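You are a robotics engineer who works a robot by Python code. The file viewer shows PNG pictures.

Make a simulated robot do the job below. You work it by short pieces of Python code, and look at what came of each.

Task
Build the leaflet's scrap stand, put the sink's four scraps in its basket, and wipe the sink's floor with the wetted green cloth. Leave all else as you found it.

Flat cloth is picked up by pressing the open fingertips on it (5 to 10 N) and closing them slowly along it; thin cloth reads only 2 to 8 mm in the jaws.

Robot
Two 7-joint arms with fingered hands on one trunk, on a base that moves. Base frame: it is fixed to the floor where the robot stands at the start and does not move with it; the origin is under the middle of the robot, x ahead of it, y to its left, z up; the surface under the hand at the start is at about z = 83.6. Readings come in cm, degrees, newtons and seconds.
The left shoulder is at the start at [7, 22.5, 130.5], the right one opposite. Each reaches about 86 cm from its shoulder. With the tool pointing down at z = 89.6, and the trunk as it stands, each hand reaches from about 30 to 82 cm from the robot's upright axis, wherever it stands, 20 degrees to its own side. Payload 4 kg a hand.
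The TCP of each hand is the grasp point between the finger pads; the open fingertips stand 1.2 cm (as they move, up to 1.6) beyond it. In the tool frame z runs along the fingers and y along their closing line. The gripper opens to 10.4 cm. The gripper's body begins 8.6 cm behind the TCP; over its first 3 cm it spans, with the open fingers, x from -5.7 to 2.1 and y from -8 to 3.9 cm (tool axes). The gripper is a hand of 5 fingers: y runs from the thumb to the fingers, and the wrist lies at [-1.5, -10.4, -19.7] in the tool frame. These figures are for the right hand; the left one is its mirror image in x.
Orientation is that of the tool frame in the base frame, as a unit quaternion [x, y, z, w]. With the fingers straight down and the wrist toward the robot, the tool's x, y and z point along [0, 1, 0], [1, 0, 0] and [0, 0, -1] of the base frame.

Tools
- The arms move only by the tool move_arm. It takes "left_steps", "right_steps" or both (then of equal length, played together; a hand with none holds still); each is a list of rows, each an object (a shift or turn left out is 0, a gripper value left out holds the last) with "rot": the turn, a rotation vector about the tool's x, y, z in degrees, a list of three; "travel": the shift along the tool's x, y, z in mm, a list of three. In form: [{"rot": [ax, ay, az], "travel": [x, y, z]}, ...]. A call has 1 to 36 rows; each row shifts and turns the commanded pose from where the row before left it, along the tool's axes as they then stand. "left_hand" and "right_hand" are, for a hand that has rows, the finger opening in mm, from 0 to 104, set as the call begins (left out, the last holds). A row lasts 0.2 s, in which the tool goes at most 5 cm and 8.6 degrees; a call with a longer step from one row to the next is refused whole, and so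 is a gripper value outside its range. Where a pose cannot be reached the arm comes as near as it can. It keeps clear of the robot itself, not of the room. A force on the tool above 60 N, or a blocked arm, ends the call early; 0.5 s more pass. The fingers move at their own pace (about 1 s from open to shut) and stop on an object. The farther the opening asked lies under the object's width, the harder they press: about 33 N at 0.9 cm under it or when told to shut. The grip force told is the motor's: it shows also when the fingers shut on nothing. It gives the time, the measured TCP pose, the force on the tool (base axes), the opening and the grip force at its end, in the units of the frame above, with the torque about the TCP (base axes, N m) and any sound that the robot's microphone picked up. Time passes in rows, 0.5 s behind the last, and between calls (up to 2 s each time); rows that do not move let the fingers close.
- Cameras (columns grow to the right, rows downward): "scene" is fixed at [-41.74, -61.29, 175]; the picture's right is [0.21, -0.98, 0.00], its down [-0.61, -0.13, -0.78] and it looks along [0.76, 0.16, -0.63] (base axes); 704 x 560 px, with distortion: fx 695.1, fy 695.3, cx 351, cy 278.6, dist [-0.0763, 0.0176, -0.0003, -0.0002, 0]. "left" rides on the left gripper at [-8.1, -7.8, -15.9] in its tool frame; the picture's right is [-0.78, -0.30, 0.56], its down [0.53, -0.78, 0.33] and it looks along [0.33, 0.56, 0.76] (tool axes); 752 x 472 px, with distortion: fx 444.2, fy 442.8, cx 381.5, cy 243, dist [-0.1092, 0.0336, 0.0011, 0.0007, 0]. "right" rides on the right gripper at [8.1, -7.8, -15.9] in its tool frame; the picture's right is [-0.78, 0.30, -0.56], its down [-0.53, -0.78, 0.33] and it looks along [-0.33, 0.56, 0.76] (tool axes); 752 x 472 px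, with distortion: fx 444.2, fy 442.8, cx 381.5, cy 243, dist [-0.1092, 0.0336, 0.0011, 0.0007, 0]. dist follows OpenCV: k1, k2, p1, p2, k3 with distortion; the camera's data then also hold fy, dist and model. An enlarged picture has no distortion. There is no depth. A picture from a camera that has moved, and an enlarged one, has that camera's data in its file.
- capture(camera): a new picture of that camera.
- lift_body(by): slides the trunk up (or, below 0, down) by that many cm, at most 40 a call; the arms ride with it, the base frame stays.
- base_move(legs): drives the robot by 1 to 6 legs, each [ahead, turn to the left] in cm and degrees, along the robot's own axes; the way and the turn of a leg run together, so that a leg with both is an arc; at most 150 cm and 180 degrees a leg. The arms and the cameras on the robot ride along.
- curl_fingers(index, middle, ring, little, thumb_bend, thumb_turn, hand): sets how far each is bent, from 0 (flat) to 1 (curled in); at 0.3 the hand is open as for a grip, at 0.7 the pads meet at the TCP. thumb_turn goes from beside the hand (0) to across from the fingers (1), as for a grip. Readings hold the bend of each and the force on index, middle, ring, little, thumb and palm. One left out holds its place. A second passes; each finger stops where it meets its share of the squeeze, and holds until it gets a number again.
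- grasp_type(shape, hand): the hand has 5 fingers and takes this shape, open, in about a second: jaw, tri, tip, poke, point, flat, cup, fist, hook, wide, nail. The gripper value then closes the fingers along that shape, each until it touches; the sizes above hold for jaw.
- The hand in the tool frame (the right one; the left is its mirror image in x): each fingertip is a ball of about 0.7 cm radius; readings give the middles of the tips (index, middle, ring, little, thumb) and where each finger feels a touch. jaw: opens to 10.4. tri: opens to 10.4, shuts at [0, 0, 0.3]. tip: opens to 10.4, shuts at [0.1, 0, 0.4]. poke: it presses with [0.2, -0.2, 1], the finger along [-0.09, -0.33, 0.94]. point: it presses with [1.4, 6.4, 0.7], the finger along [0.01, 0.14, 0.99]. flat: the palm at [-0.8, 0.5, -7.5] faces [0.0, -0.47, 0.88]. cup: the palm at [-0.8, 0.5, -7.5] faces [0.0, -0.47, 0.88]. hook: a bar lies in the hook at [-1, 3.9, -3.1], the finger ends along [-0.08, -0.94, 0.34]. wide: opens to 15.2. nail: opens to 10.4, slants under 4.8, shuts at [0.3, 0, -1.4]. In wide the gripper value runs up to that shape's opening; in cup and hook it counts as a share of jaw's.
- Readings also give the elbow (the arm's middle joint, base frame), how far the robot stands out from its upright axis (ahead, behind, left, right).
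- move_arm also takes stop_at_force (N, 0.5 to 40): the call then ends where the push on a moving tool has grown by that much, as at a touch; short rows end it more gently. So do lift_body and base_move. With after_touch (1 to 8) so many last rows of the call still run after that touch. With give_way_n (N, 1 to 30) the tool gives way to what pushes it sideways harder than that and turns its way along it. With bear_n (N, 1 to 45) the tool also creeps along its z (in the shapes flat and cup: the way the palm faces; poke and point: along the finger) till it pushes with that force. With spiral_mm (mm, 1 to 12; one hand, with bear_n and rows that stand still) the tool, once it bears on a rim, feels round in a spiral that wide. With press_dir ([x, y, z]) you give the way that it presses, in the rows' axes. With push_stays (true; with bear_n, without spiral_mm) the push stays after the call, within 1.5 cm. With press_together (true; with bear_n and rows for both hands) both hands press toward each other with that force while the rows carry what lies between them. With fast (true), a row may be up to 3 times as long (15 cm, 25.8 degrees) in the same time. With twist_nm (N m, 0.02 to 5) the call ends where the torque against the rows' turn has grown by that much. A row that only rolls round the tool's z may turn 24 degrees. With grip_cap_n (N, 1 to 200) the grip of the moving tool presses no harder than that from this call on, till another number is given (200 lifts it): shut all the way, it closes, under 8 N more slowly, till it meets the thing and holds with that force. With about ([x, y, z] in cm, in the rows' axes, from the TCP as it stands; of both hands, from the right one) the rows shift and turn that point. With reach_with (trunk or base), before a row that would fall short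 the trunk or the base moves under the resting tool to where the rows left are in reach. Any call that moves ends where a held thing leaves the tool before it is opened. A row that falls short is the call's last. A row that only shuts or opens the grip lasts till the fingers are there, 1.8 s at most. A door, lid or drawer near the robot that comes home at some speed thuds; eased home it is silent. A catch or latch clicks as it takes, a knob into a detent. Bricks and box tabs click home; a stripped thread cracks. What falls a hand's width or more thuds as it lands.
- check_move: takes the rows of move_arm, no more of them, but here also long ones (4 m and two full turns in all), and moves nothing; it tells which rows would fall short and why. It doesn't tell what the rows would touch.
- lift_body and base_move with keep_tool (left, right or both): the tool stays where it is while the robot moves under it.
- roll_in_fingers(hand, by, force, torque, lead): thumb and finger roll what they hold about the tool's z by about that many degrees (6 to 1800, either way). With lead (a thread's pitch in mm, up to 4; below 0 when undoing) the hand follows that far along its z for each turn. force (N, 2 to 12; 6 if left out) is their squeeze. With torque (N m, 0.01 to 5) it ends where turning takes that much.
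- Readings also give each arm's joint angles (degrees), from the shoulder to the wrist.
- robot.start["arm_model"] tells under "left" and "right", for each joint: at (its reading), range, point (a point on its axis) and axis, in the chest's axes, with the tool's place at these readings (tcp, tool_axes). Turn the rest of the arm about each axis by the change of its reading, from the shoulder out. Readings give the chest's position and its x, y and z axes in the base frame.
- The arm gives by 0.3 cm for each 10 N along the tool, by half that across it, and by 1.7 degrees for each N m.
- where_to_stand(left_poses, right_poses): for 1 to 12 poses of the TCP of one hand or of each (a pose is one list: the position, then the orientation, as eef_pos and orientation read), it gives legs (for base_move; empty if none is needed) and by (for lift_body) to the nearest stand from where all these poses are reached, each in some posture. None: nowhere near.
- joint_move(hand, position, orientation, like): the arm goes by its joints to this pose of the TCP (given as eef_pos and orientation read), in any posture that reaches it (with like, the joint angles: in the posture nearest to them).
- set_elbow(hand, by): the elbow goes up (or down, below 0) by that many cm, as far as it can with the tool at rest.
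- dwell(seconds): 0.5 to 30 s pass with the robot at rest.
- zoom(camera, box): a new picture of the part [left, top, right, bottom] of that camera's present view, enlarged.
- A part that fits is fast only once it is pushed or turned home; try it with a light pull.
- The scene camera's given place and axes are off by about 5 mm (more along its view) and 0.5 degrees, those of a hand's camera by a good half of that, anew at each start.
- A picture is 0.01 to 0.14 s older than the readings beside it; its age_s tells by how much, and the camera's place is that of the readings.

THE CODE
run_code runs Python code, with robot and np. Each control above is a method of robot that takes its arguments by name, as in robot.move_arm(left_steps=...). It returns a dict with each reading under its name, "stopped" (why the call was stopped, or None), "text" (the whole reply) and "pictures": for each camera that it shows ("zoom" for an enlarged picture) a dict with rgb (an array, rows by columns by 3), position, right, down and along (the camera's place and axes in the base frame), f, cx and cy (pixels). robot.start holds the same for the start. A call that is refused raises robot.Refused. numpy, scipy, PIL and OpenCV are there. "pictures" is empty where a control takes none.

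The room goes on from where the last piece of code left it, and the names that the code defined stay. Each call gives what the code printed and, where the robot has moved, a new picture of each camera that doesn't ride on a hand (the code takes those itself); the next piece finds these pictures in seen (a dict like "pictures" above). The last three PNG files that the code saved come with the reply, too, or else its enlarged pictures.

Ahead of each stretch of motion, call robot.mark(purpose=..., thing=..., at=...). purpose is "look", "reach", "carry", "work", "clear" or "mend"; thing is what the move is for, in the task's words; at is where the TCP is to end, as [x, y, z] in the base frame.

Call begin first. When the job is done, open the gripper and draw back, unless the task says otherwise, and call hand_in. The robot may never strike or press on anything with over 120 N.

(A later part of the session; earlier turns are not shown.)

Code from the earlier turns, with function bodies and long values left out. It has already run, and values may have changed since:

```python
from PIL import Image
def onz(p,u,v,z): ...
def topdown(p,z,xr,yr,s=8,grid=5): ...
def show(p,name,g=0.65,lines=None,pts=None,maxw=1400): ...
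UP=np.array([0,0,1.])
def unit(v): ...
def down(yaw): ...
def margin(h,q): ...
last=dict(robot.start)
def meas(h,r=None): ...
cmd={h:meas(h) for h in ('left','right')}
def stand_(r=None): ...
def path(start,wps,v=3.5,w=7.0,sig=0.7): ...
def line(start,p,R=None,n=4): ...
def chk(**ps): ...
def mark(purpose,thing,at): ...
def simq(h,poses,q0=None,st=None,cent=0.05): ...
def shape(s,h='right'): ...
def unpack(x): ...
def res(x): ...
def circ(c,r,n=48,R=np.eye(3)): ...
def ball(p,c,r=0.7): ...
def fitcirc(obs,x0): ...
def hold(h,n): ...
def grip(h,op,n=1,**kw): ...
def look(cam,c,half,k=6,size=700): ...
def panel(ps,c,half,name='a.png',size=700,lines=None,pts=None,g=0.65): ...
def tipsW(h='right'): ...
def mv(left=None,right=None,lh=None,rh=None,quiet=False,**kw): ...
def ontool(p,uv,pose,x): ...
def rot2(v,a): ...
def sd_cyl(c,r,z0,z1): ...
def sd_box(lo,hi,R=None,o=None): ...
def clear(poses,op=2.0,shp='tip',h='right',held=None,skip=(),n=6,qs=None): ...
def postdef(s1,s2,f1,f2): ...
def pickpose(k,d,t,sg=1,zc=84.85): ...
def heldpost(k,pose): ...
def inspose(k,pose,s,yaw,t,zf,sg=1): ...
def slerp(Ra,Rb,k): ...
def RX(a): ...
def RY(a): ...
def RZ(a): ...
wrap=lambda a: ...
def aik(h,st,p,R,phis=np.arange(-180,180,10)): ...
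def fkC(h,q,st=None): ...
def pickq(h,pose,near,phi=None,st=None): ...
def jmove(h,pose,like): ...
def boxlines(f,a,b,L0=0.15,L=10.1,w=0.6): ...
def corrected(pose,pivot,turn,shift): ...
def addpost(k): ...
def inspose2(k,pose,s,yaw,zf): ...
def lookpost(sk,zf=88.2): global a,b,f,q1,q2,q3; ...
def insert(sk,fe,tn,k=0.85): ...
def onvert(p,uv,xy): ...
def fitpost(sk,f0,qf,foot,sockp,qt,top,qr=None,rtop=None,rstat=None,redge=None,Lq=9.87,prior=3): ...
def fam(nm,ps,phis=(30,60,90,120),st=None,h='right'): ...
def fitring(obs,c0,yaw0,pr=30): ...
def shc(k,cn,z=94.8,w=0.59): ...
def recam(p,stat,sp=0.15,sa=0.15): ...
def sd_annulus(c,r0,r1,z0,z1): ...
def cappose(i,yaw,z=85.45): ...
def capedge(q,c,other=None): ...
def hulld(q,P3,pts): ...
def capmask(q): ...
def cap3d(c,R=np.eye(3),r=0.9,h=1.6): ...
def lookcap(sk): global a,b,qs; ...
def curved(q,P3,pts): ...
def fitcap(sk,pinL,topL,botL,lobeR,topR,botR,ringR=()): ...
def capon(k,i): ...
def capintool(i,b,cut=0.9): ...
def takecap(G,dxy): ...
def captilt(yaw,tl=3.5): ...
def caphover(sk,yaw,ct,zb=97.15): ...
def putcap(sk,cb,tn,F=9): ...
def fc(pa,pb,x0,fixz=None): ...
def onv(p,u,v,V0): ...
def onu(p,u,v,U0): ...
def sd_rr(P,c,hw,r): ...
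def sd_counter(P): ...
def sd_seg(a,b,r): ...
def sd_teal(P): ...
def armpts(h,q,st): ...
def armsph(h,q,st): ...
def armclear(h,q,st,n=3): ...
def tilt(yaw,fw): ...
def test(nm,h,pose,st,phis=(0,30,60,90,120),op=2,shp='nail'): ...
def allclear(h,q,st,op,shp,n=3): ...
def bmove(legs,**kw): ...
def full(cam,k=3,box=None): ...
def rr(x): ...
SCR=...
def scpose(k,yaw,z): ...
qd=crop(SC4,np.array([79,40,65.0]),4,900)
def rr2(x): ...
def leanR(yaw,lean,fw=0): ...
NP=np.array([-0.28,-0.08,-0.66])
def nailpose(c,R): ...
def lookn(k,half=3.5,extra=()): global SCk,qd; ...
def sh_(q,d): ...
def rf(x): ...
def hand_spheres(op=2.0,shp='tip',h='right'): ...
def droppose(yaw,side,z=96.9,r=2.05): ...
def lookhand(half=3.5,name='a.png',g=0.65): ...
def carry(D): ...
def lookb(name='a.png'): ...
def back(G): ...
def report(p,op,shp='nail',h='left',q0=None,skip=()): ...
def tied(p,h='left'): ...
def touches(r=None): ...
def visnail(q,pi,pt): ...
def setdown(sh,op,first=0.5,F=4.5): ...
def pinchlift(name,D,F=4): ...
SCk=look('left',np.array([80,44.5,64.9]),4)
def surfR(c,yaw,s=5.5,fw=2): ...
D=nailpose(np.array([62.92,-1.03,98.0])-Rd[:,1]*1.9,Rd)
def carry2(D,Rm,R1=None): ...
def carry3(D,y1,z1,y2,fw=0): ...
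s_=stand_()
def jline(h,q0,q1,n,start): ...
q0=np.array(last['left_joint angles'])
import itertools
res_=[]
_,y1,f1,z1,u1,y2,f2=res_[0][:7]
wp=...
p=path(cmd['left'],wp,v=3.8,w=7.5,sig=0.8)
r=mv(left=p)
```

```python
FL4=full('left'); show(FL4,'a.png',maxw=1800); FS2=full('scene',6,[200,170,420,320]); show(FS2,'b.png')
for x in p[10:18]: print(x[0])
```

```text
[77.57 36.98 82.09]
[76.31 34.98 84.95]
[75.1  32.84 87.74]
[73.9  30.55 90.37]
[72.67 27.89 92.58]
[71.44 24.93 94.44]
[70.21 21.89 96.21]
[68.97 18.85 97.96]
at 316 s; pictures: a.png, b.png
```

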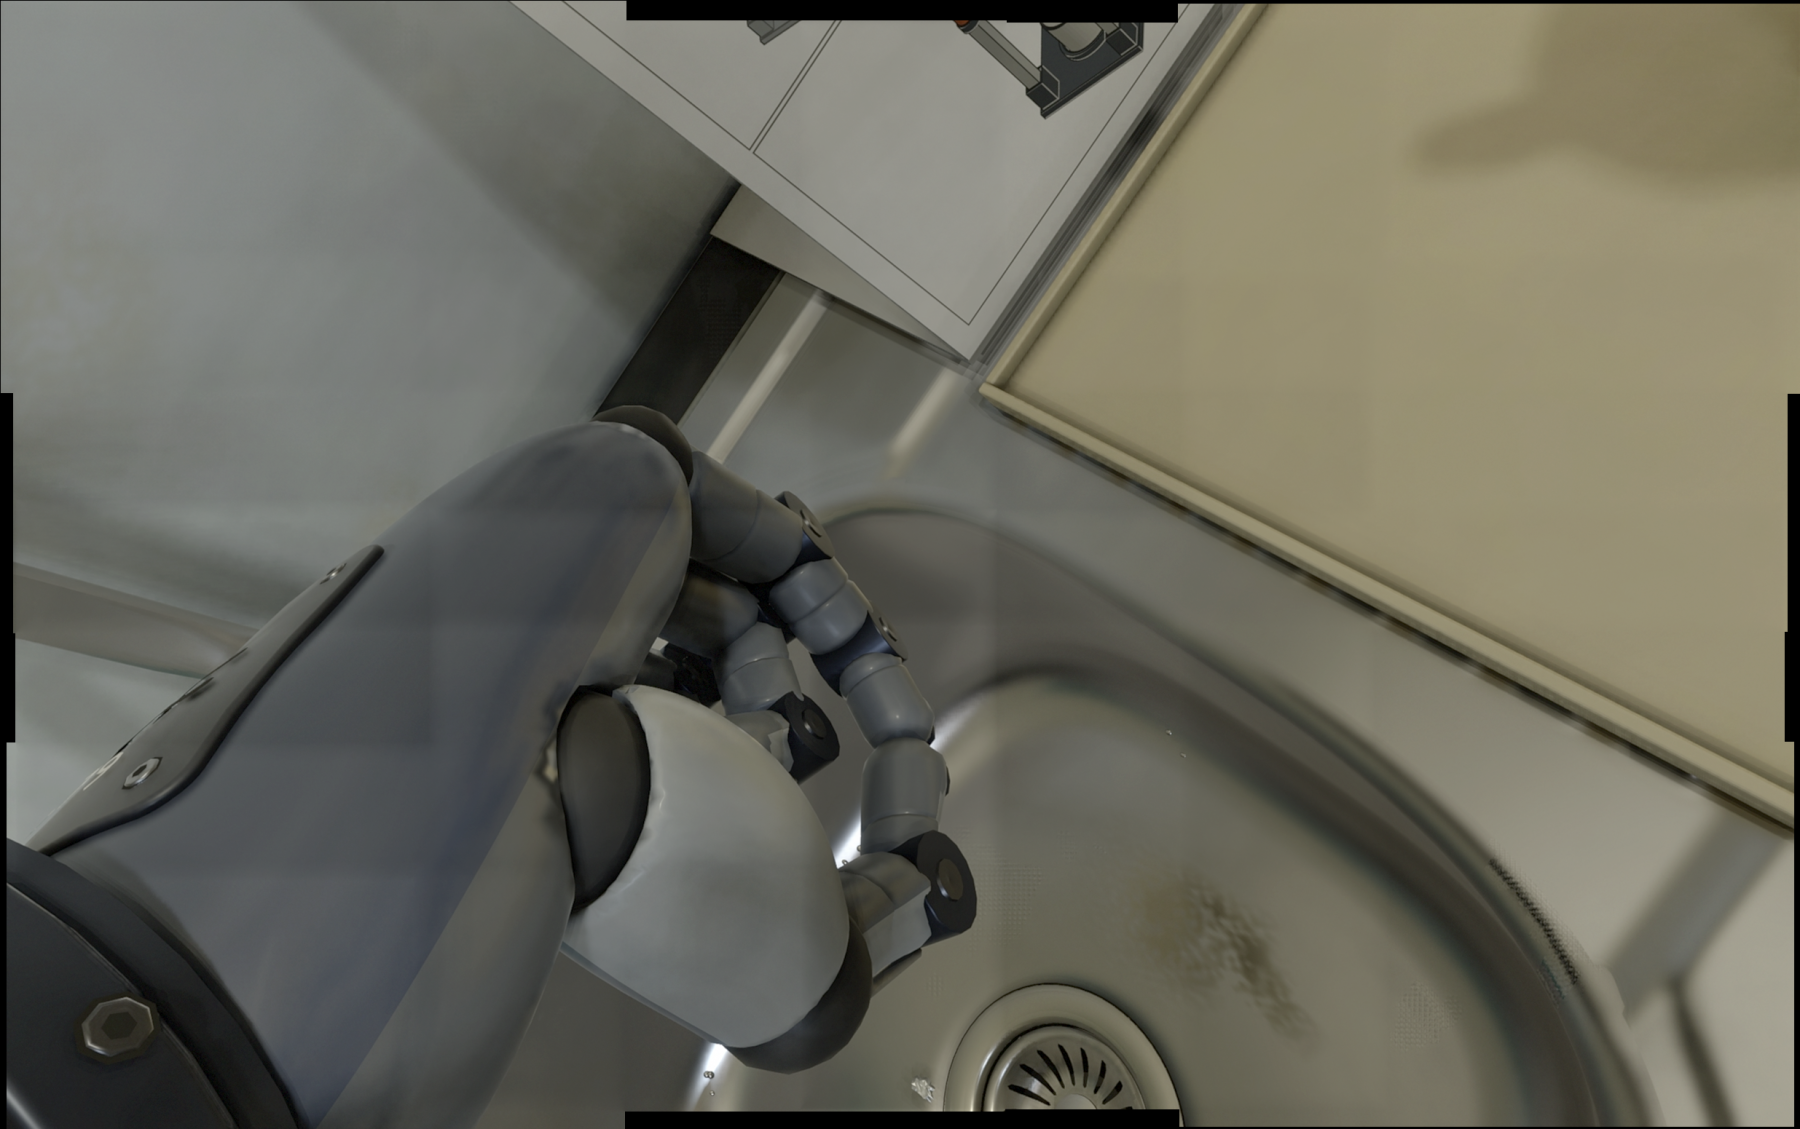

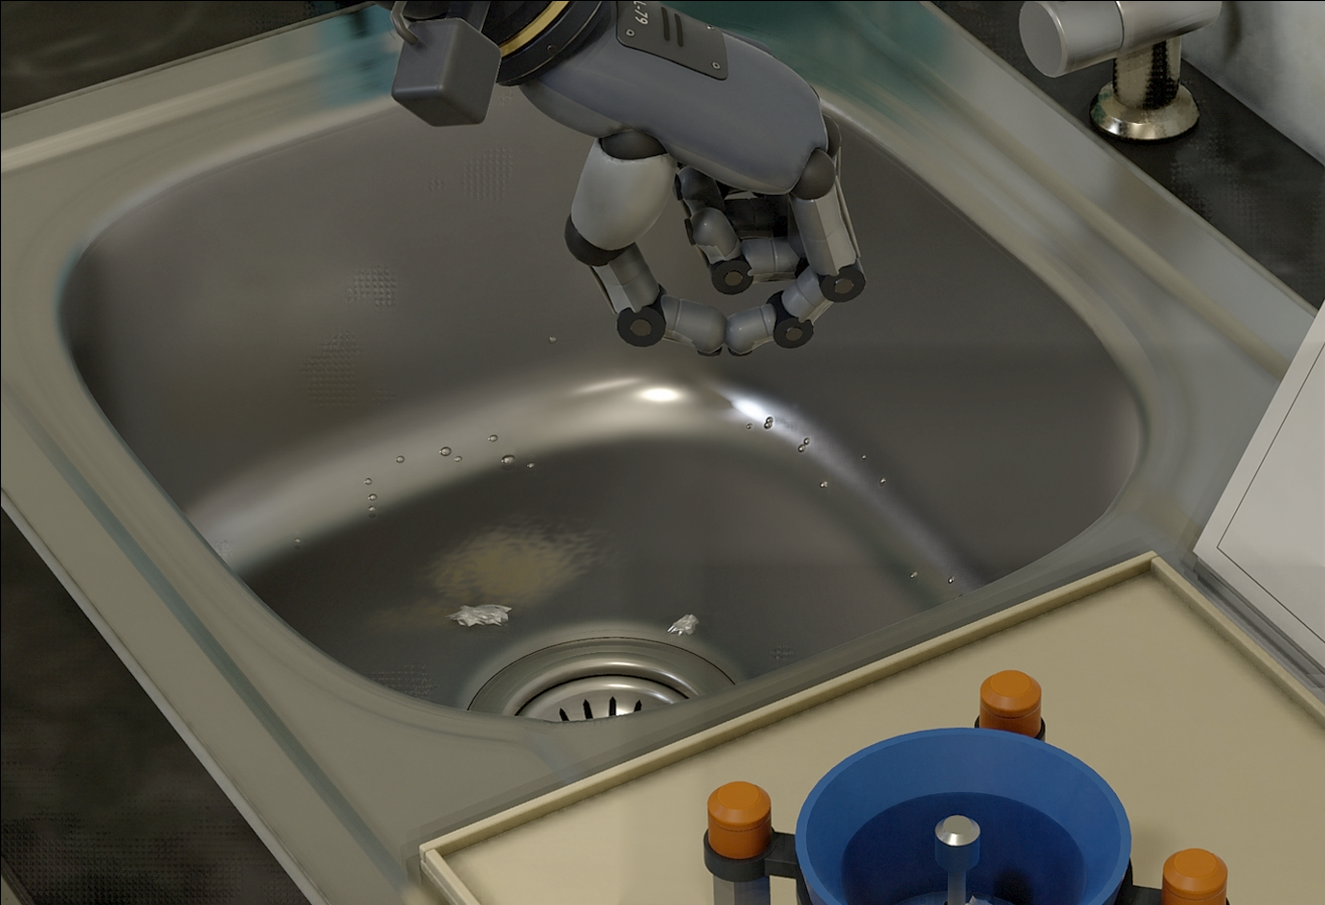

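```python
ST=look('scene',[74,50,65],9); Image.fromarray(np.hstack([topdown(ST,65.15,(68,84),(42,58),s=55,grid=1),topdown(FL4,65.0,(68,84),(36,52),s=55,grid=1)])).save('a.png')
s_=stand_()
for z in (122,128):
    st=(s_[0],s_[1],s_[2],z)
    for yaw in (30,55):
        c=np.array([73,51.5,64.9]); test('long z%d yaw%d'%(z,yaw),'left',nailpose(c,surfR(c,yaw)),st,phis=(75,90,105,120))
    for yaw in (75,90):
        c=np.array([80.55,46.15,64.75]); test('small z%d yaw%d'%(z,yaw),'left',nailpose(c,surfR(c,yaw)),st,phis=(60,90))
```

```text
long z122 yaw30 d 52.5 [('counter', (0.56, 'thumbtip', 0)), ('teal', (7.76, 'f3', 0))]
    [ 75  -6  46 -18  77  -1 -51  80  60] [(-2.1, 'counter', 'fore'), (15.2, 'wallL', 'upper')]
    [ 90   1  54 -34  77   3 -51  92  64] [(-1.4, 'counter', 'fore'), (13.4, 'wallL', 'upper')]
    [105  12  61 -56  77   6 -50 105  65] [(-0.7, 'counter', 'fore'), (12.8, 'wallL', 'upper')]
    [120  31  64 -84  77  10 -48 117  55] [(0.0, 'counter', 'fore'), (15.2, 'wallL', 'upper')]
long z122 yaw55 d 53.7 [('counter', (0.5, 'thumbtip', 0)), ('teal', (7.99, 'f0', 0))]
    [ 75   5  46 -30  73   2 -69 103  46] [(-1.0, 'counter', 'fore'), (17.0, 'wallL', 'upper')]
    [ 90  13  52 -48  73  10 -68 113  47] [(0.1, 'counter', 'fore'), (15.7, 'wallL', 'upper')]
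    [105  26  57 -71  73  18 -66 123  49] [(1.1, 'counter', 'fore'), (17.4, 'wallL', 'upper')]
    [120  42  58 -97  73  26 -63 132  40] [(2.0, 'counter', 'fore'), (17.9, 'rimL', 'fore')]
small z122 yaw75 d 59.8 [('counter', (0.34, 'thumbtip', 0)), ('rimL', (10.97, 'wrist', 0))]
    [ 60  26  33 -36  49   1 -74 116  41] [(2.2, 'counter', 'fore'), (11.2, 'rimL', 'fore')]
    [ 90  38  40 -70  49  24 -71 129  43] [(5.1, 'counter', 'fore'), (11.2, 'rimL', 'fore')]
small z122 yaw90 d 61.8 [('counter', (0.37, 'thumbtip', 0)), ('rimL', (10.11, 'wrist', 0))]
    [ 60  34  29 -40  38   7 -78 125  36] [(4.1, 'counter', 'fore'), (10.4, 'rimL', 'fore')]
    [ 90  43  34 -73  38  33 -74 135  36] [(6.5, 'counter', 'fore'), (10.4, 'rimL', 'fore')]
long z128 yaw30 d 57.0 [('counter', (0.56, 'thumbtip', 0)), ('teal', (7.76, 'f3', 0))]
    [ 75   1  40 -24  62  -7 -42  85  60] [(-1.5, 'counter', 'fore'), (18.4, 'wallL', 'upper')]
    [ 90   7  47 -41  62  -3 -42  97  60] [(-0.9, 'counter', 'fore'), (17.0, 'wallL', 'upper')]
    [105  15  51 -61  62   2 -42 108  60] [(-0.4, 'counter', 'fore'), (16.4, 'wallL', 'upper')]
    [120  27  54 -83  62   6 -42 120  52] [(0.2, 'counter', 'fore'), (18.6, 'wallL', 'upper')]
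long z128 yaw55 d 58.3 [('counter', (0.5, 'thumbtip', 0)), ('teal', (7.99, 'f0', 0))]
    [ 75  11  39 -36  57  -2 -60 107  55] [(-0.1, 'counter', 'fore'), (17.9, 'rimL', 'fore')]
    [ 90  17  44 -53  57   7 -59 115  55] [(0.7, 'counter', 'fore'), (17.9, 'rimL', 'fore')]
    [105  26  47 -73  57  15 -58 124  48] [(1.5, 'counter', 'fore'), (17.9, 'rimL', 'fore')]
    [120  36  48 -94  57  24 -56 132  40] [(2.1, 'counter', 'fore'), (17.9, 'rimL', 'fore')]
small z128 yaw75 d 64.0 [('counter', (0.34, 'thumbtip', 0)), ('rimL', (10.97, 'wrist', 0))]
    [ 60  36  21 -41  16  -2 -54 120  14] [(5.7, 'counter', 'fore'), (11.1, 'rimL', 'fore')]
    [ 90  40  23 -73  16  25 -54 125  14] [(6.2, 'counter', 'fore'), (11.2, 'rimL', 'fore')]
small z128 yaw90 d 65.8 [('counter', (0.37, 'thumbtip', 0)), ('rimL', (10.11, 'wrist', 0))]
at 316 s; pictures: a.png
```

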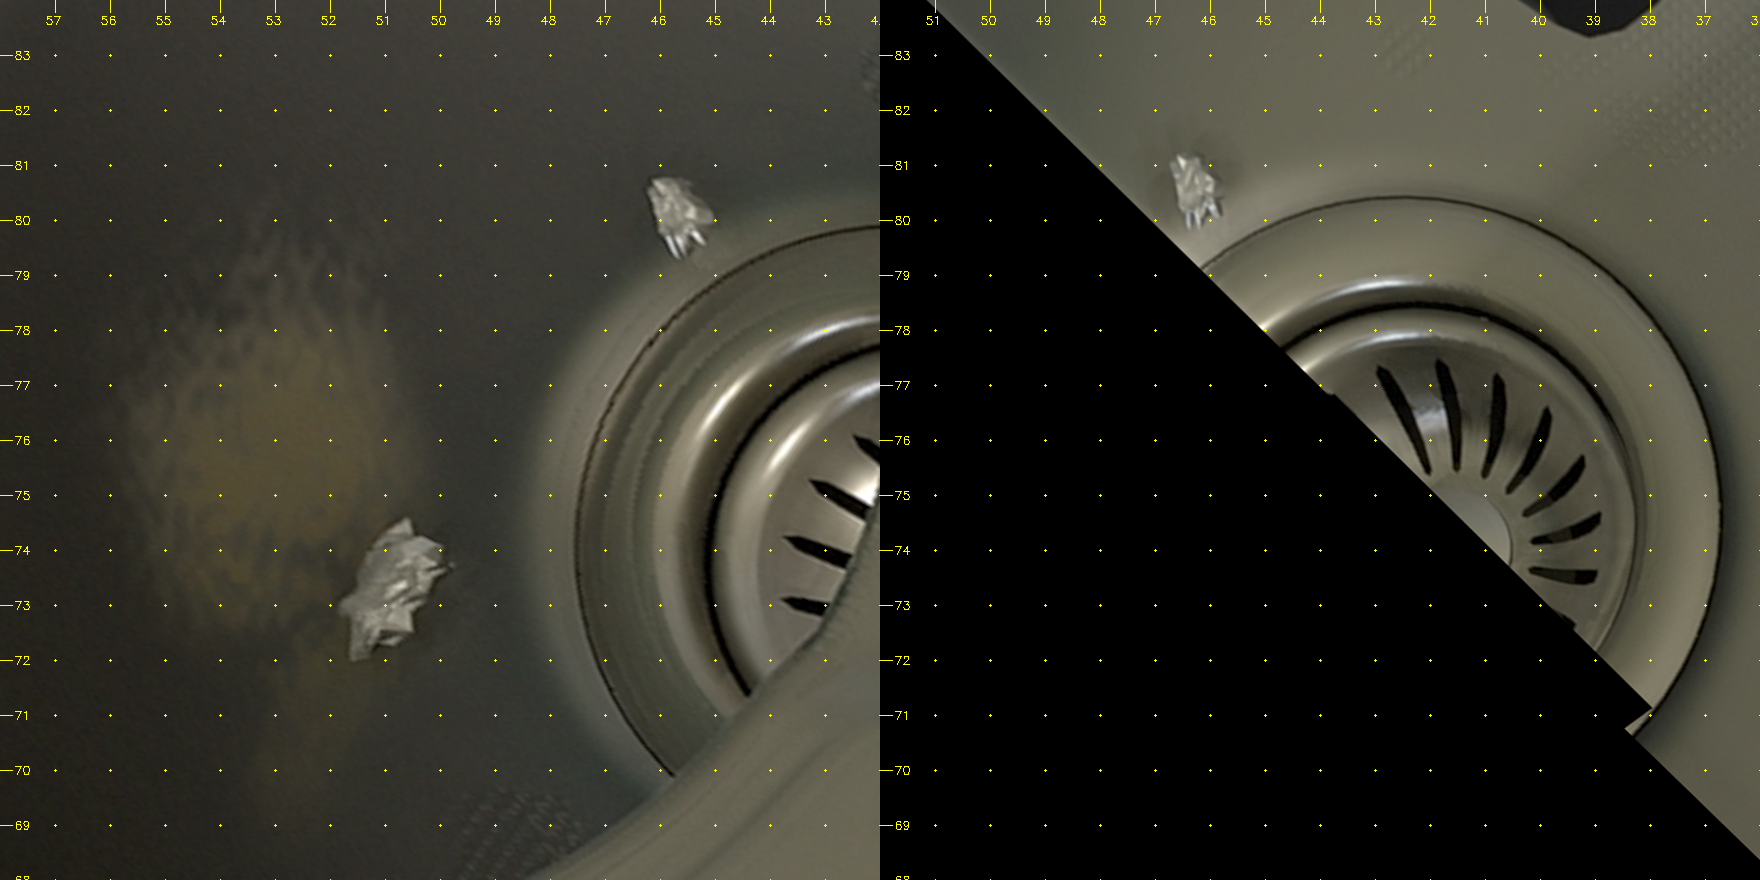

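```python
SCR['big']=np.array([73.7,51.2,65.1]); cB=np.array([73.7,51.2,64.9]); Rg=surfR(cB,62,s=5,fw=1.5); Gf=nailpose(cB,Rg)
q0=np.array(last['left_joint angles'])
for dz in (5,8):
  for ph in (105,120):
    Hv=(Gf[0]+UP*dz,Rg); o=aik('left',s_,*Hv,phis=[ph]); q1=o[o[:,6]<0][0,1:8]
    w=[allclear('left',q,s_,0.3,'nail',1)[0] for q in np.linspace(q0,q1,14)]
    q2=simq('left',line(Hv,Gf[0],n=5),q0=q1,cent=0)[-1]
    print(dz,ph,np.round(q1),min(w),[tuple(np.round(fkC('left',q,s_)[0]).astype(int).tolist()) for q in np.linspace(q0,q1,6)[1:]],np.round(q2),allclear('left',q2[:7],s_,2,'nail',4)[1:])
p=path(cmd['left'],[(np.array([74,40,84]),down(15)),(Gf[0]+UP*7,Rg),(Gf[0]+UP*1.5,Rg)],v=4,w=7.5); report(p+[Gf],2.6)
```

```text
5 105 [ 34.  62. -75.  81.  26. -74. 126.] (5.46, 'counter', 'f3') [(74, 32, 87), (75, 36, 82), (75, 41, 77), (75, 46, 72), (73, 51, 69)] [ 32.  55. -77.  70.  24. -68. 127.   0.] [(2.4, 'counter', 'fore'), (7.78, 'teal', 'f0'), (16.29, 'rimL', 'camera')]
5 120 [  54.   62. -105.   81.   34.  -69.  135.] (5.46, 'counter', 'f3') [(73, 31, 86), (73, 35, 80), (73, 40, 75), (73, 45, 71), (73, 51, 69)] [  49.   55. -106.   71.   34.  -63.  137.    0.] [(3.5, 'counter', 'fore'), (7.79, 'teal', 'f0'), (16.29, 'rimL', 'camera')]
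8 105 [ 36.  66. -76.  87.  28. -77. 125.] (5.46, 'counter', 'f3') [(74, 32, 88), (74, 36, 83), (75, 41, 78), (74, 46, 75), (73, 51, 72)] [ 33.  55. -78.  70.  24. -68. 128.   0.] [(2.4, 'counter', 'fore'), (7.78, 'teal', 'f0'), (16.29, 'rimL', 'camera')]
8 120 [  60.   65. -109.   87.   36.  -71.  135.] (5.46, 'counter', 'f3') [(73, 31, 87), (73, 35, 81), (73, 40, 77), (73, 45, 74), (73, 51, 72)] [  52.   55. -110.   70.   35.  -62.  139.    0.] [(3.7, 'counter', 'fore'), (7.78, 'teal', 'f0'), (16.29, 'rimL', 'camera')]
17 every row is in reach
left 
[('counter', (0.48, 'thumbtip', 16)), ('teal', (7.48, 'f0', 16)), ('rimL', (10.97, 'f0tip', 0)), ('spout', (13.13, 'palm', 3))]
(1.9, 'counter', 'fore', 16) err 0.01 margin 24.0 [ 26.  54. -67.  70.  20. -70. 124.   0.] elbow [ 48.08  54.06 103.54]
at 316 s; pictures: scene
```

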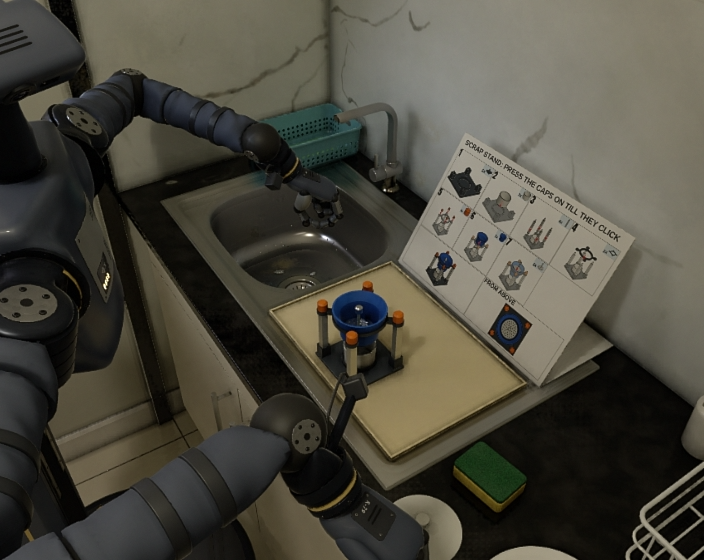

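```python
p=path(cmd['left'],[(np.array([74,40,84]),down(15)),(Gf[0]+UP*7,Rg),(Gf[0]+UP*1.7,Rg)],v=4,w=7.5)
mark('mend','scrap 3 (long foil)',Gf[0])
r=mv(left=p,lh=30); print(r['left_fingertips'],armclear('left',r['left_joint angles'],stand_(),1))
lookn('big',3.5)
```

```text
t=319.6  chest z 121.8
  > left joints allow a turn about the tool's z of: [160.0, -80.0]
  left p [73.27 51.46 65.92] d_cmd [-0.22 -0.01 -0.05] rot [ 0.04 -0.31 -0.03] F [ 0.14 -0.42 -0.5 ] T [-0.03 -0.04  0.  ] w 3.05 g 0.1
    ff [0.0, 0.0, 0.0, 0.1, 0.0, 0.0] q [23.9, 56.0, -62.4, 74.8, 19.0, -72.5, 122.2] elb [ 47.44  55.09 104.04]
[[-0.14, 2.22, -1.46], [0.84, -0.32, -4.69], [2.47, -0.63, -5.57], [3.66, -0.85, -6.22], [-0.21, -2.3, -1.48]] [(2.8, 'counter', 'fore')]
[[74.42 53.18 67.59]
 [72.36 49.18 67.15]] nail mid [73.47 51.19 66.56]
at 320 s; pictures: scene, a.png
```

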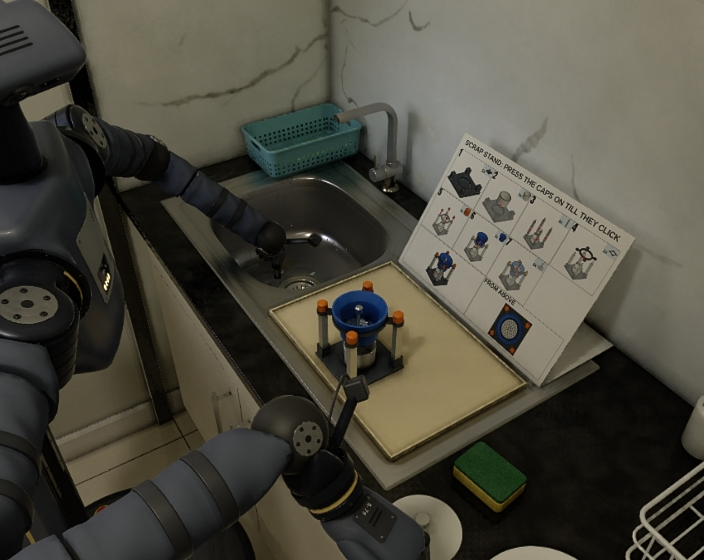

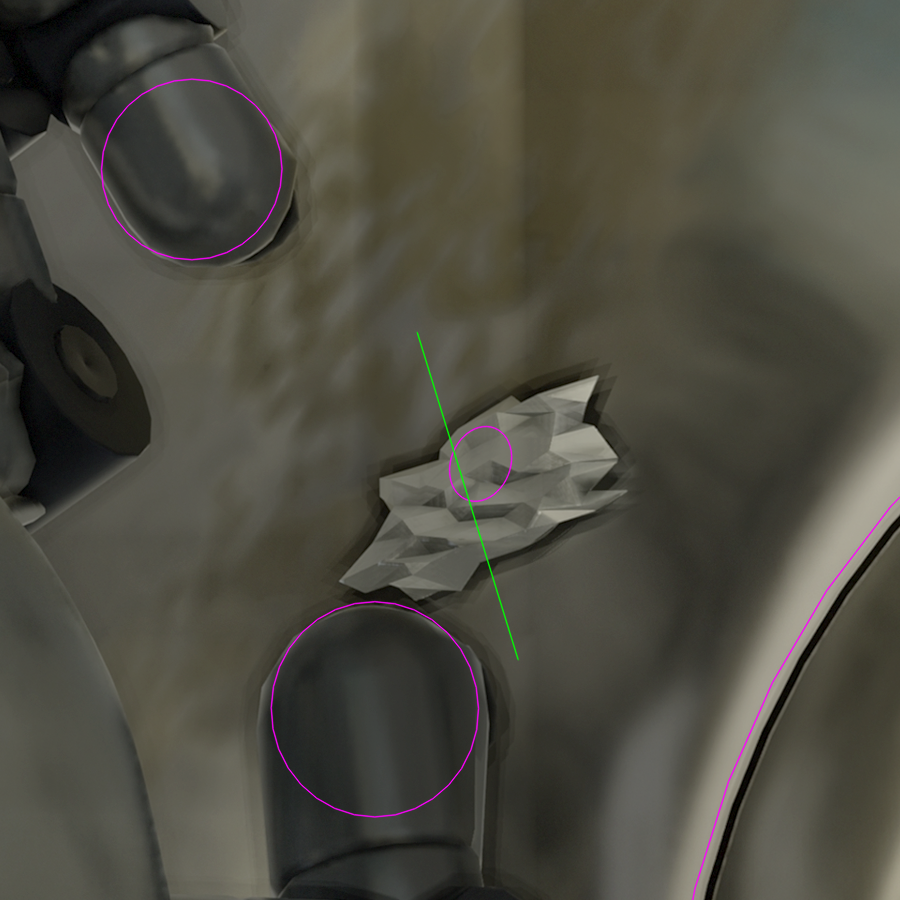

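```python
for z in (64.9,65.15,65.4): print(z,onz(qd,495,490,z),np.array([73.68,51.18])+np.array([0.55,1.13])*(65.15-z))
n=visnail(qd,(200,172),(374,718)); print(n)
Image.fromarray(topdown(SCk,65.2,(70,77),(47.5,54.5),s=120,grid=1)).save('a.png')
```

```text
64.9 [73.58 51.08 64.9 ] [73.82 51.46]
65.15 [73.63 50.89 65.15] [73.68 51.18]
65.4 [73.68 50.7  65.4 ] [73.54 50.9 ]
tips seen in tool [-0.21  2.14 -1.47] [-0.19 -2.36 -1.49]
[73.39 51.2  66.59]
at 320 s; pictures: a.png
```

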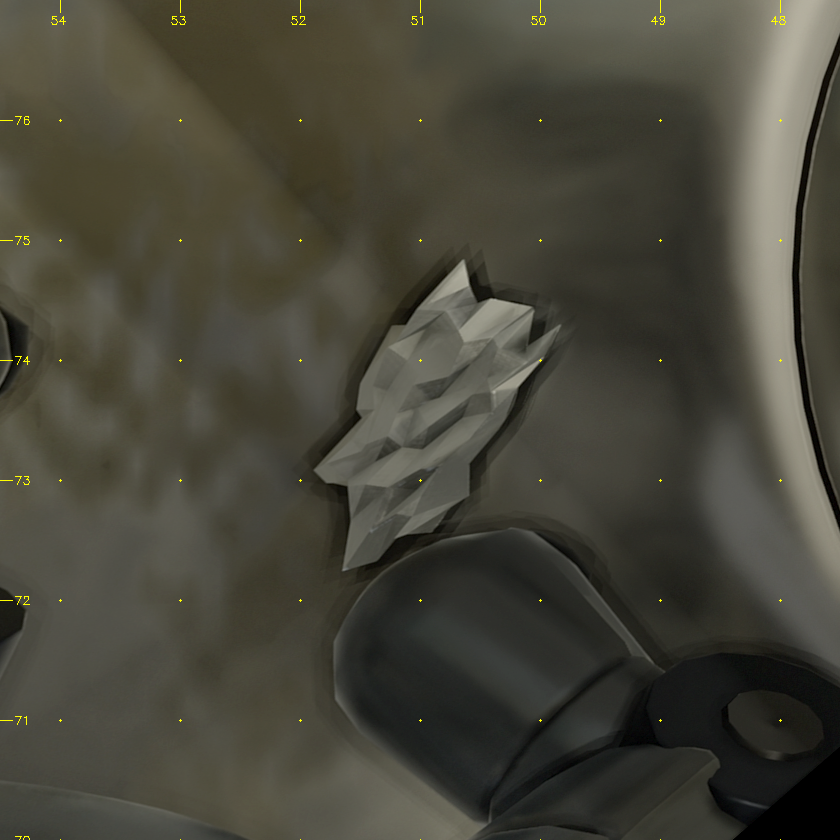

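```python
SCR['big']=np.array([73.62,50.9,65.15]); sh=(SCR['big']-n)*[1,1,0]
r=setdown(sh,20,first=0.9,F=4); lookn('big',3.5)
```

```text
t=322.1 STOPPED: stopped in row 10 (left hand): the force on the tool changed by as much as was asked; the commanded pose now lies on the row's line, as far along as the tool got chest z 121.8
  > left_touch: [-, -, -, -, [0.0, -1.94, -0.89]]
  > left joints allow a turn about the tool's z of: [150.0, -70.0]
  > stopped in row 10 (left hand): the force on the tool changed by as much as was asked; the commanded pose now lies on the row's line, as far along as the tool got
  left p [73.7  51.1  64.15] d_cmd [-0.03 -0.07 -0.  ] rot [ 0.06 -0.42 -0.13] F [-0.21 -0.49  1.3 ] T [-0.    0.03  0.02] w 2.05 g 0.0
    ff [0.0, 0.0, 0.0, 0.1, 1.4, 0.1] q [24.0, 52.7, -62.5, 69.7, 17.7, -70.2, 121.9] elb [ 47.55  53.49 102.77]
[(1.6, 'counter', 'fore')]
t=323.2  chest z 121.8
  > left_mean force: [-0.71, -0.58, 3.54]
  > left_touch: [-, -, -, -, [0.06, -1.89, -0.66]]
  > right_mean force: [0.18, -0.14, -0.19]
  > left joints allow a turn about the tool's z of: [150.0, -70.0]
  left p [73.72 51.12 64.19] d_cmd [0. 0. 0.] rot [ 0.04 -0.31 -0.03] F [ 0.49 -0.78  4.2 ] T [-0.06  0.03  0.04] w 2.04 g 0.1
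    ff [0.0, 0.0, 0.1, 0.0, 3.5, 0.1] q [24.0, 52.8, -62.4, 69.8, 17.7, -70.2, 121.9] elb [ 47.28  53.81 102.64]
[[-0.28, 1.72, -1.33], [0.87, -0.35, -4.75], [2.49, -0.72, -5.5], [3.66, -0.85, -6.22], [-0.36, -1.76, -1.55]]
touch [72.78 49.42 64.66] r 7.21
[[74.77 52.35 65.68]
 [73.2  49.24 65.54]] nail mid [73.93 50.85 64.83]
at 323 s; pictures: scene, a.png
```

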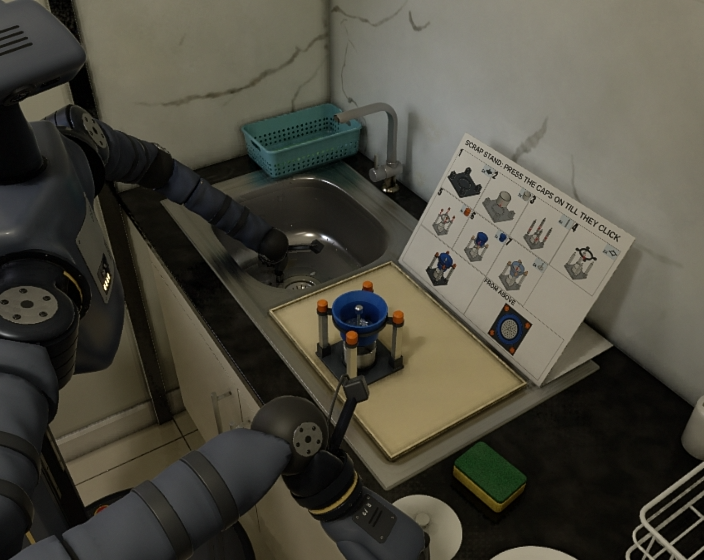

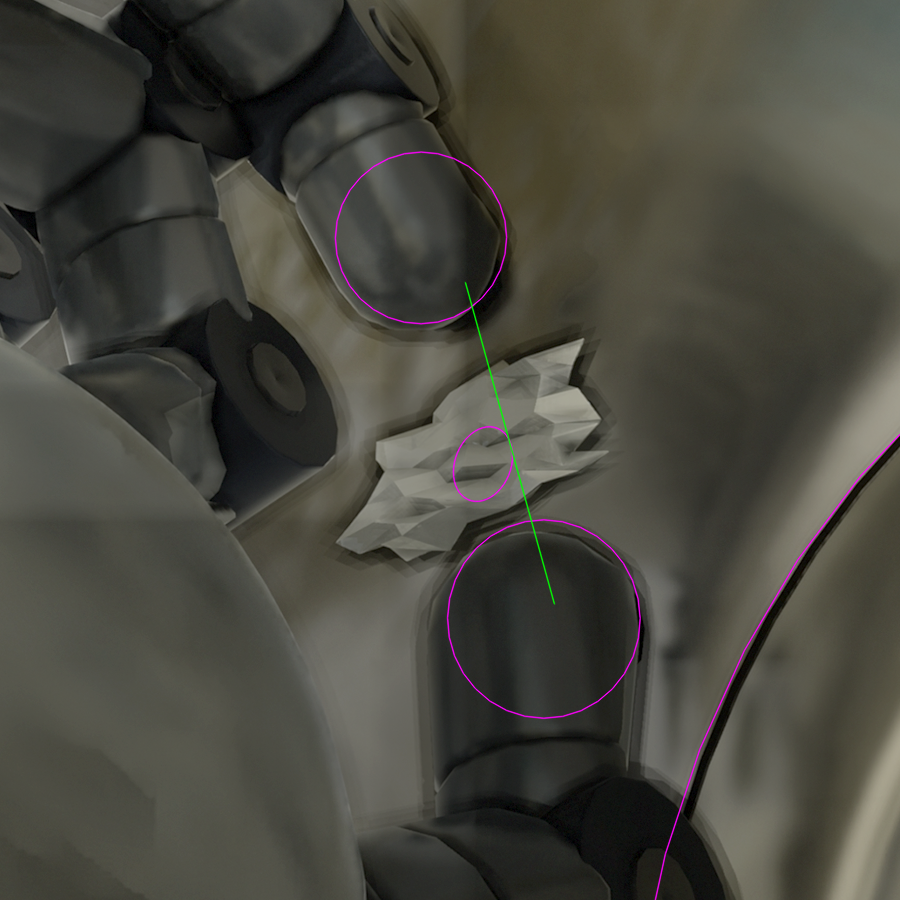

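```python
c0=cmd['left']; n0=c0[0]+c0[1]@NP; R2=c0[1]@RX(np.radians(2.8)); xh=unit(c0[1][:,0]*[1,1,0])
G=nailpose(n0+xh*0.18,R2); print(c0[1][:,2],R2[:,2])
r=mv(left=line(c0,*G,n=2)+[G]*1,bear_n=3.5); print(r['left_fingertips']); touches(); lookn('big',3.5)
```

```text
[ 0.    0.11 -0.99] [-0.02  0.07 -1.  ]
t=324.0  chest z 121.8
  > left_touch: [[-0.62, 1.7, -0.65], -, -, -, [-0.22, -1.62, -0.63]]
  > left joints allow a turn about the tool's z of: [140.0, -70.0]
  left p [73.64 51.18 64.07] d_cmd [0. 0. 0.] rot [ 0.11 -0.26  0.3 ] F [ 0.99 -0.28  2.5 ] T [-0.01 -0.01  0.  ] w 2.05 g 0.1
    ff [1.1, 0.0, 0.1, 0.1, 1.1, 0.0] q [23.8, 53.6, -61.5, 69.7, 20.6, -68.5, 120.0] elb [ 47.43  54.02 103.06]
[[-0.28, 1.72, -1.33], [0.87, -0.35, -4.75], [2.49, -0.72, -5.5], [3.66, -0.85, -6.22], [-0.36, -1.76, -1.55]]
touch [74.99 52.35 64.78] r 9.94
touch [73.09 49.6  64.6 ] r 7.32
[[74.7  52.48 65.48]
 [73.16 49.35 65.51]] nail mid [73.86 50.93 64.71]
at 324 s; pictures: scene, a.png
```

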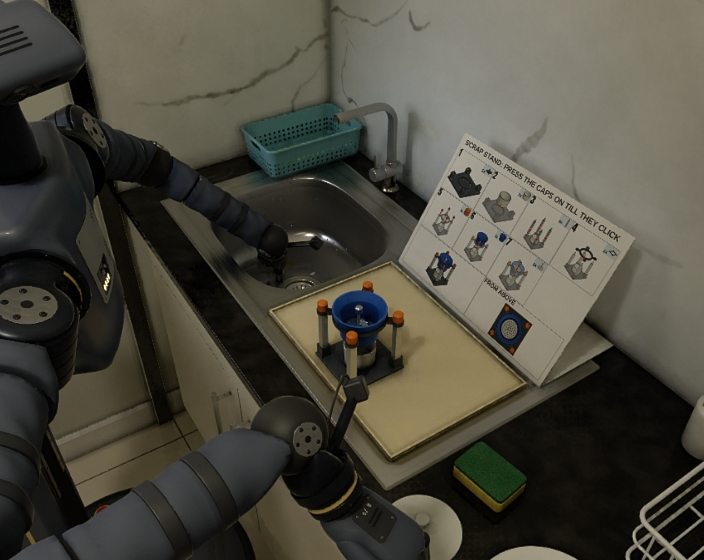

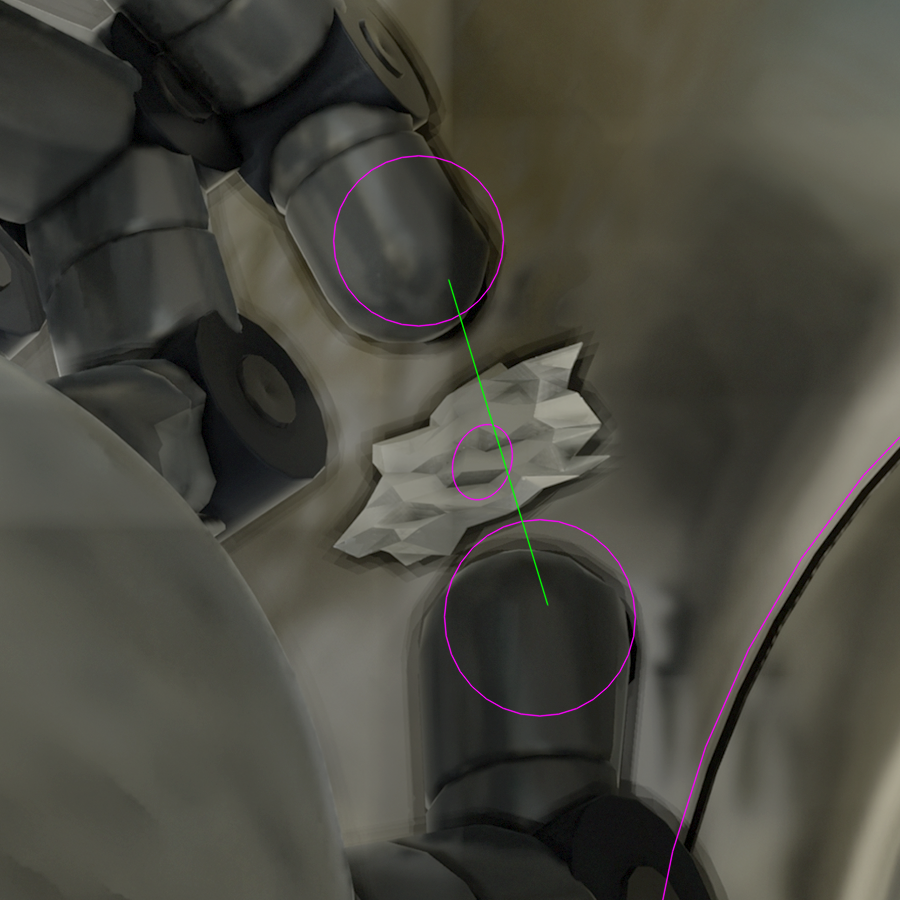

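```python
def pinchlift(name,D,F=3,cap=3.5,cap2=3):
    r=mv(left=hold('left',4),lh=0,bear_n=F,grip_cap_n=cap); print(r['left_fingertips']); touches()
    i1=lookhand(2.5,None); ff=r['left_finger forces']
    if ff[0]>1.2 and ff[4]>1.2:
        mark('carry',name,D[0]); c0=cmd['left']; r=mv(left=line(c0,c0[0]+UP*2.4,n=3),grip_cap_n=cap2); print(r['left_fingertips'])
    i2=lookhand(2.5,None); Image.fromarray(np.hstack([i1,i2])).save('a.png'); return r
Rd=down(0); D=nailpose(np.array([62.92,-1.03,98.0])-Rd[:,1]*1.9,Rd)
r=pinchlift('scrap 3 (long foil)',D)
```

```text
t=325.3  chest z 121.8
  > left_mean force: [0.6, -0.05, 3.64]
  > left_touch: [[-0.4, 0.83, -0.8], -, -, -, [-0.21, -0.66, -1.08]]
  > right_mean force: [0.05, -0.04, -0.17]
  > left joints allow a turn about the tool's z of: [140.0, -70.0]
  left p [73.61 51.36 64.12] d_cmd [0. 0. 0.] rot [ 0.37 -0.45  0.29] F [ 1.98 -0.57  3.3 ] T [ 0.03 -0.01  0.02] w 0.74 g 3.4
    ff [6.4, 0.1, 0.0, 0.1, 4.1, 0.0] q [23.6, 53.6, -61.5, 69.8, 20.4, -68.6, 120.2] elb [ 47.46  54.04 103.12]
[[-0.37, 0.91, -1.43], [0.86, -0.42, -5.0], [2.51, -0.68, -5.79], [3.64, -0.79, -6.33], [-0.33, -1.33, -1.45]]
touch [74.36 51.85 64.95] r 9.44
touch [73.5  50.6  65.15] r 8.25
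t=326.3  chest z 121.8
  > left_touch: [[-0.11, 0.42, -0.68], -, -, -, [-0.23, -0.73, -0.88]]
  > left joints allow a turn about the tool's z of: [150.0, -80.0]
  left p [73.5  51.09 66.33] d_cmd [-0.11 -0.28 -0.19] rot [ 0.22 -0.23  0.04] F [ 0.07 -0.35 -0.2 ] T [0.02 0.01 0.01] w 0.56 g 2.9
    ff [2.4, 0.0, 0.0, 0.0, 3.5, 0.1] q [23.6, 56.6, -60.5, 75.2, 21.6, -71.7, 119.8] elb [ 47.21  55.1  104.13]
[[-0.38, 0.98, -1.29], [0.81, -0.4, -5.4], [2.46, -0.64, -6.07], [3.7, -0.68, -6.72], [-0.33, -1.33, -1.45]]
at 326 s; pictures: scene, a.png
```

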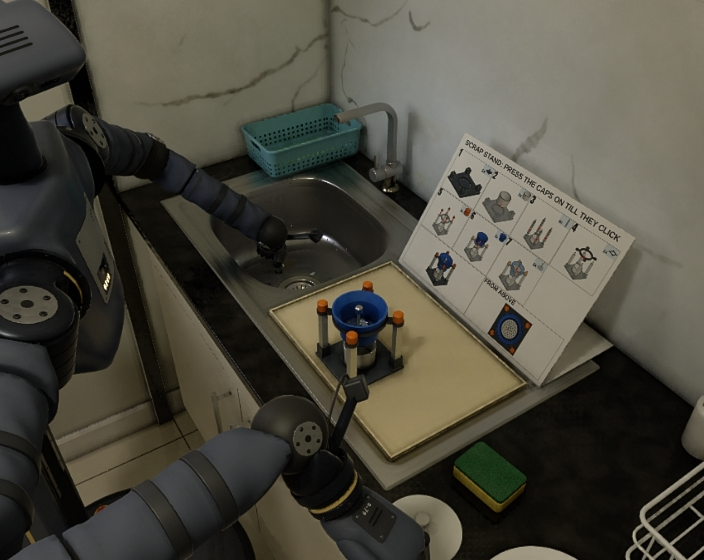

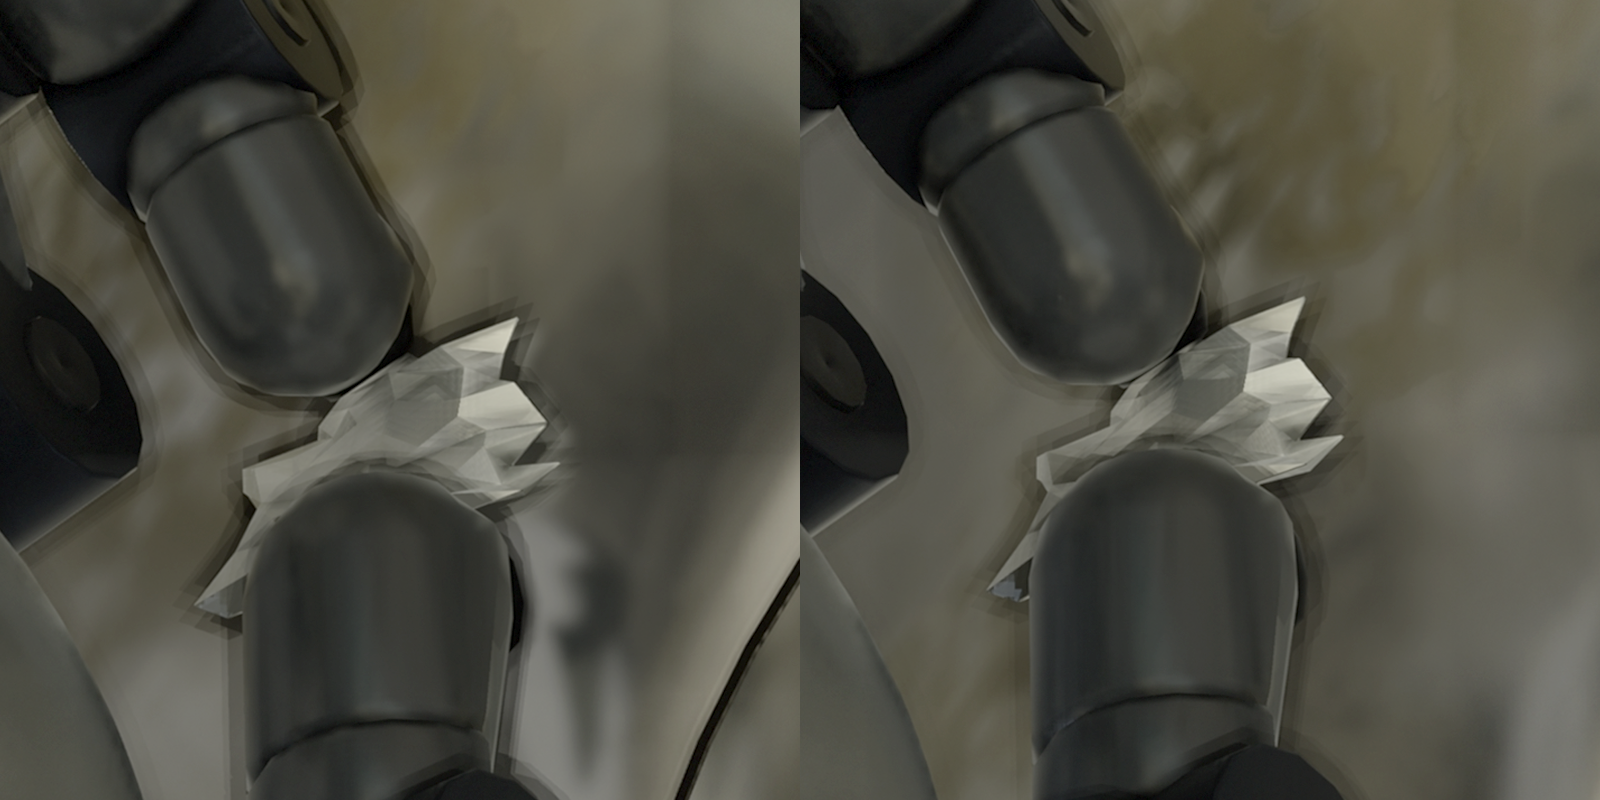

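```python
cmd['left']=(cmd['left'][0]+0.6*(meas('left')[0]-cmd['left'][0]),cmd['left'][1])
def carry4(D,k1=0.1,k2=0.55):
    c0=cmd['left']
    return path(c0,[(c0[0]*[1,1,0]+np.array([0,-1.5,73]),slerp(c0[1],D[1],k1)),(np.array([72.5,32,90]),slerp(c0[1],D[1],k2)),(np.array([66.5,14,100.5]),slerp(c0[1],D[1],0.9)),(D[0]+UP*2.8,D[1]),D],v=4.3,w=7.5,sig=0.8)
for yd in (-25,-10):
    Rd=down(yd); D=nailpose(np.array([62.92,-1.03,98.1])-Rd[:,1]*1.9,Rd); p=carry4(D); report(p,0.6); print(clear([D],2.2,'nail','left',n=3))
```

```text
20 every row is in reach
left 
[('knob', (0.93, 'f0tip', 19)), ('basket', (1.63, 'thumbtip', 19)), ('pinFL', (2.48, 'thumbtip', 19)), ('ringtop', (2.79, 'thumbtip', 19))]
(3.9, 'counter', 'fore', 0) err 0.01 margin 11.0 [  60.   23.  -68.  118.   32. -101.   71.    0.] elbow [ 59.26  34.38 107.1 ]
[('knob', (0.92, 'f0tip', 0)), ('basket', (1.27, 'thumbtip', 0)), ('pinFL', (2.18, 'thumbtip', 0))]
20 every row is in reach
left 
[('knob', (0.93, 'f0tip', 19)), ('basket', (1.62, 'thumbtip', 19)), ('ringtop', (2.79, 'thumbtip', 19)), ('pinFL', (3.11, 'thumbtip', 19))]
(3.9, 'counter', 'fore', 0) err 0.02 margin 3.0 [  65.   19.  -74.  115.   33. -110.   89.    0.] elbow [ 60.1   31.48 109.06]
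[('knob', (0.92, 'f0tip', 0)), ('basket', (1.27, 'thumbtip', 0)), ('ringtop', (2.63, 'thumbtip', 0))]
at 326 s; pictures: scene
```

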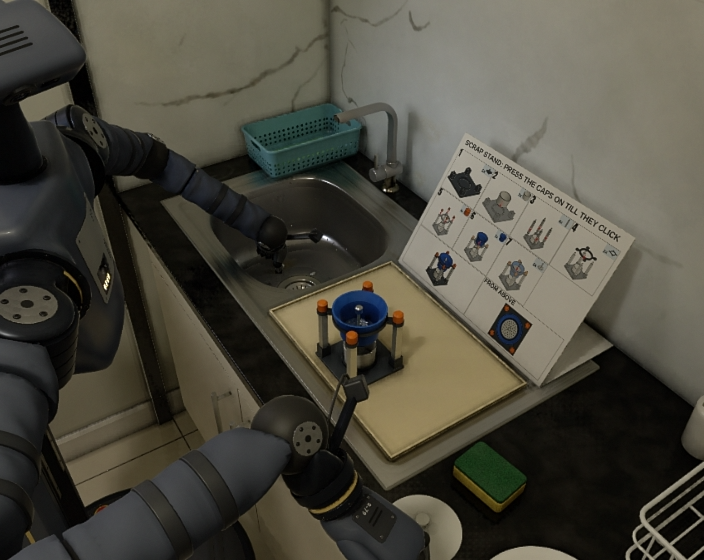

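```python
Rd=down(-28); D=nailpose(np.array([62.92,-1.03,98.1])-Rd[:,1]*1.9,Rd); c0=cmd['left']
i1=lookhand(2.5,None)
M=(np.array([72.5,33,88.5]),slerp(c0[1],D[1],0.6))
p=path(c0,[(c0[0]*[1,1,0]+np.array([0,-1.5,73]),slerp(c0[1],D[1],0.1)),M],v=4.3,w=7.5,sig=0.7)
r=mv(left=p); print(r['left_fingertips'])
i2=lookhand(2.5,None); Image.fromarray(np.hstack([i1,i2])).save('a.png')
```

```text
t=328.7  chest z 121.7
  > left_touch: [[-0.08, 0.42, -0.72], -, -, -, [-0.24, -0.72, -1.03]]
  > left joints allow a turn about the tool's z of: [230.0, -100.0]
  left p [72.19 32.92 88.7 ] d_cmd [-0.31 -0.08  0.2 ] rot [-0.04 -0.09  0.08] F [-0.21  0.78  0.3 ] T [-0.    0.01  0.03] w 0.56 g 2.8
    ff [2.3, 0.0, 0.0, 0.0, 3.3, 0.0] q [37.2, 72.9, -57.1, 121.8, 30.5, -75.9, 82.2] elb [ 47.73  60.03 113.62]
[[-0.38, 0.98, -1.29], [0.81, -0.4, -5.4], [2.46, -0.64, -6.07], [3.7, -0.68, -6.72], [-0.33, -1.33, -1.45]]
at 329 s; pictures: scene, a.png
```

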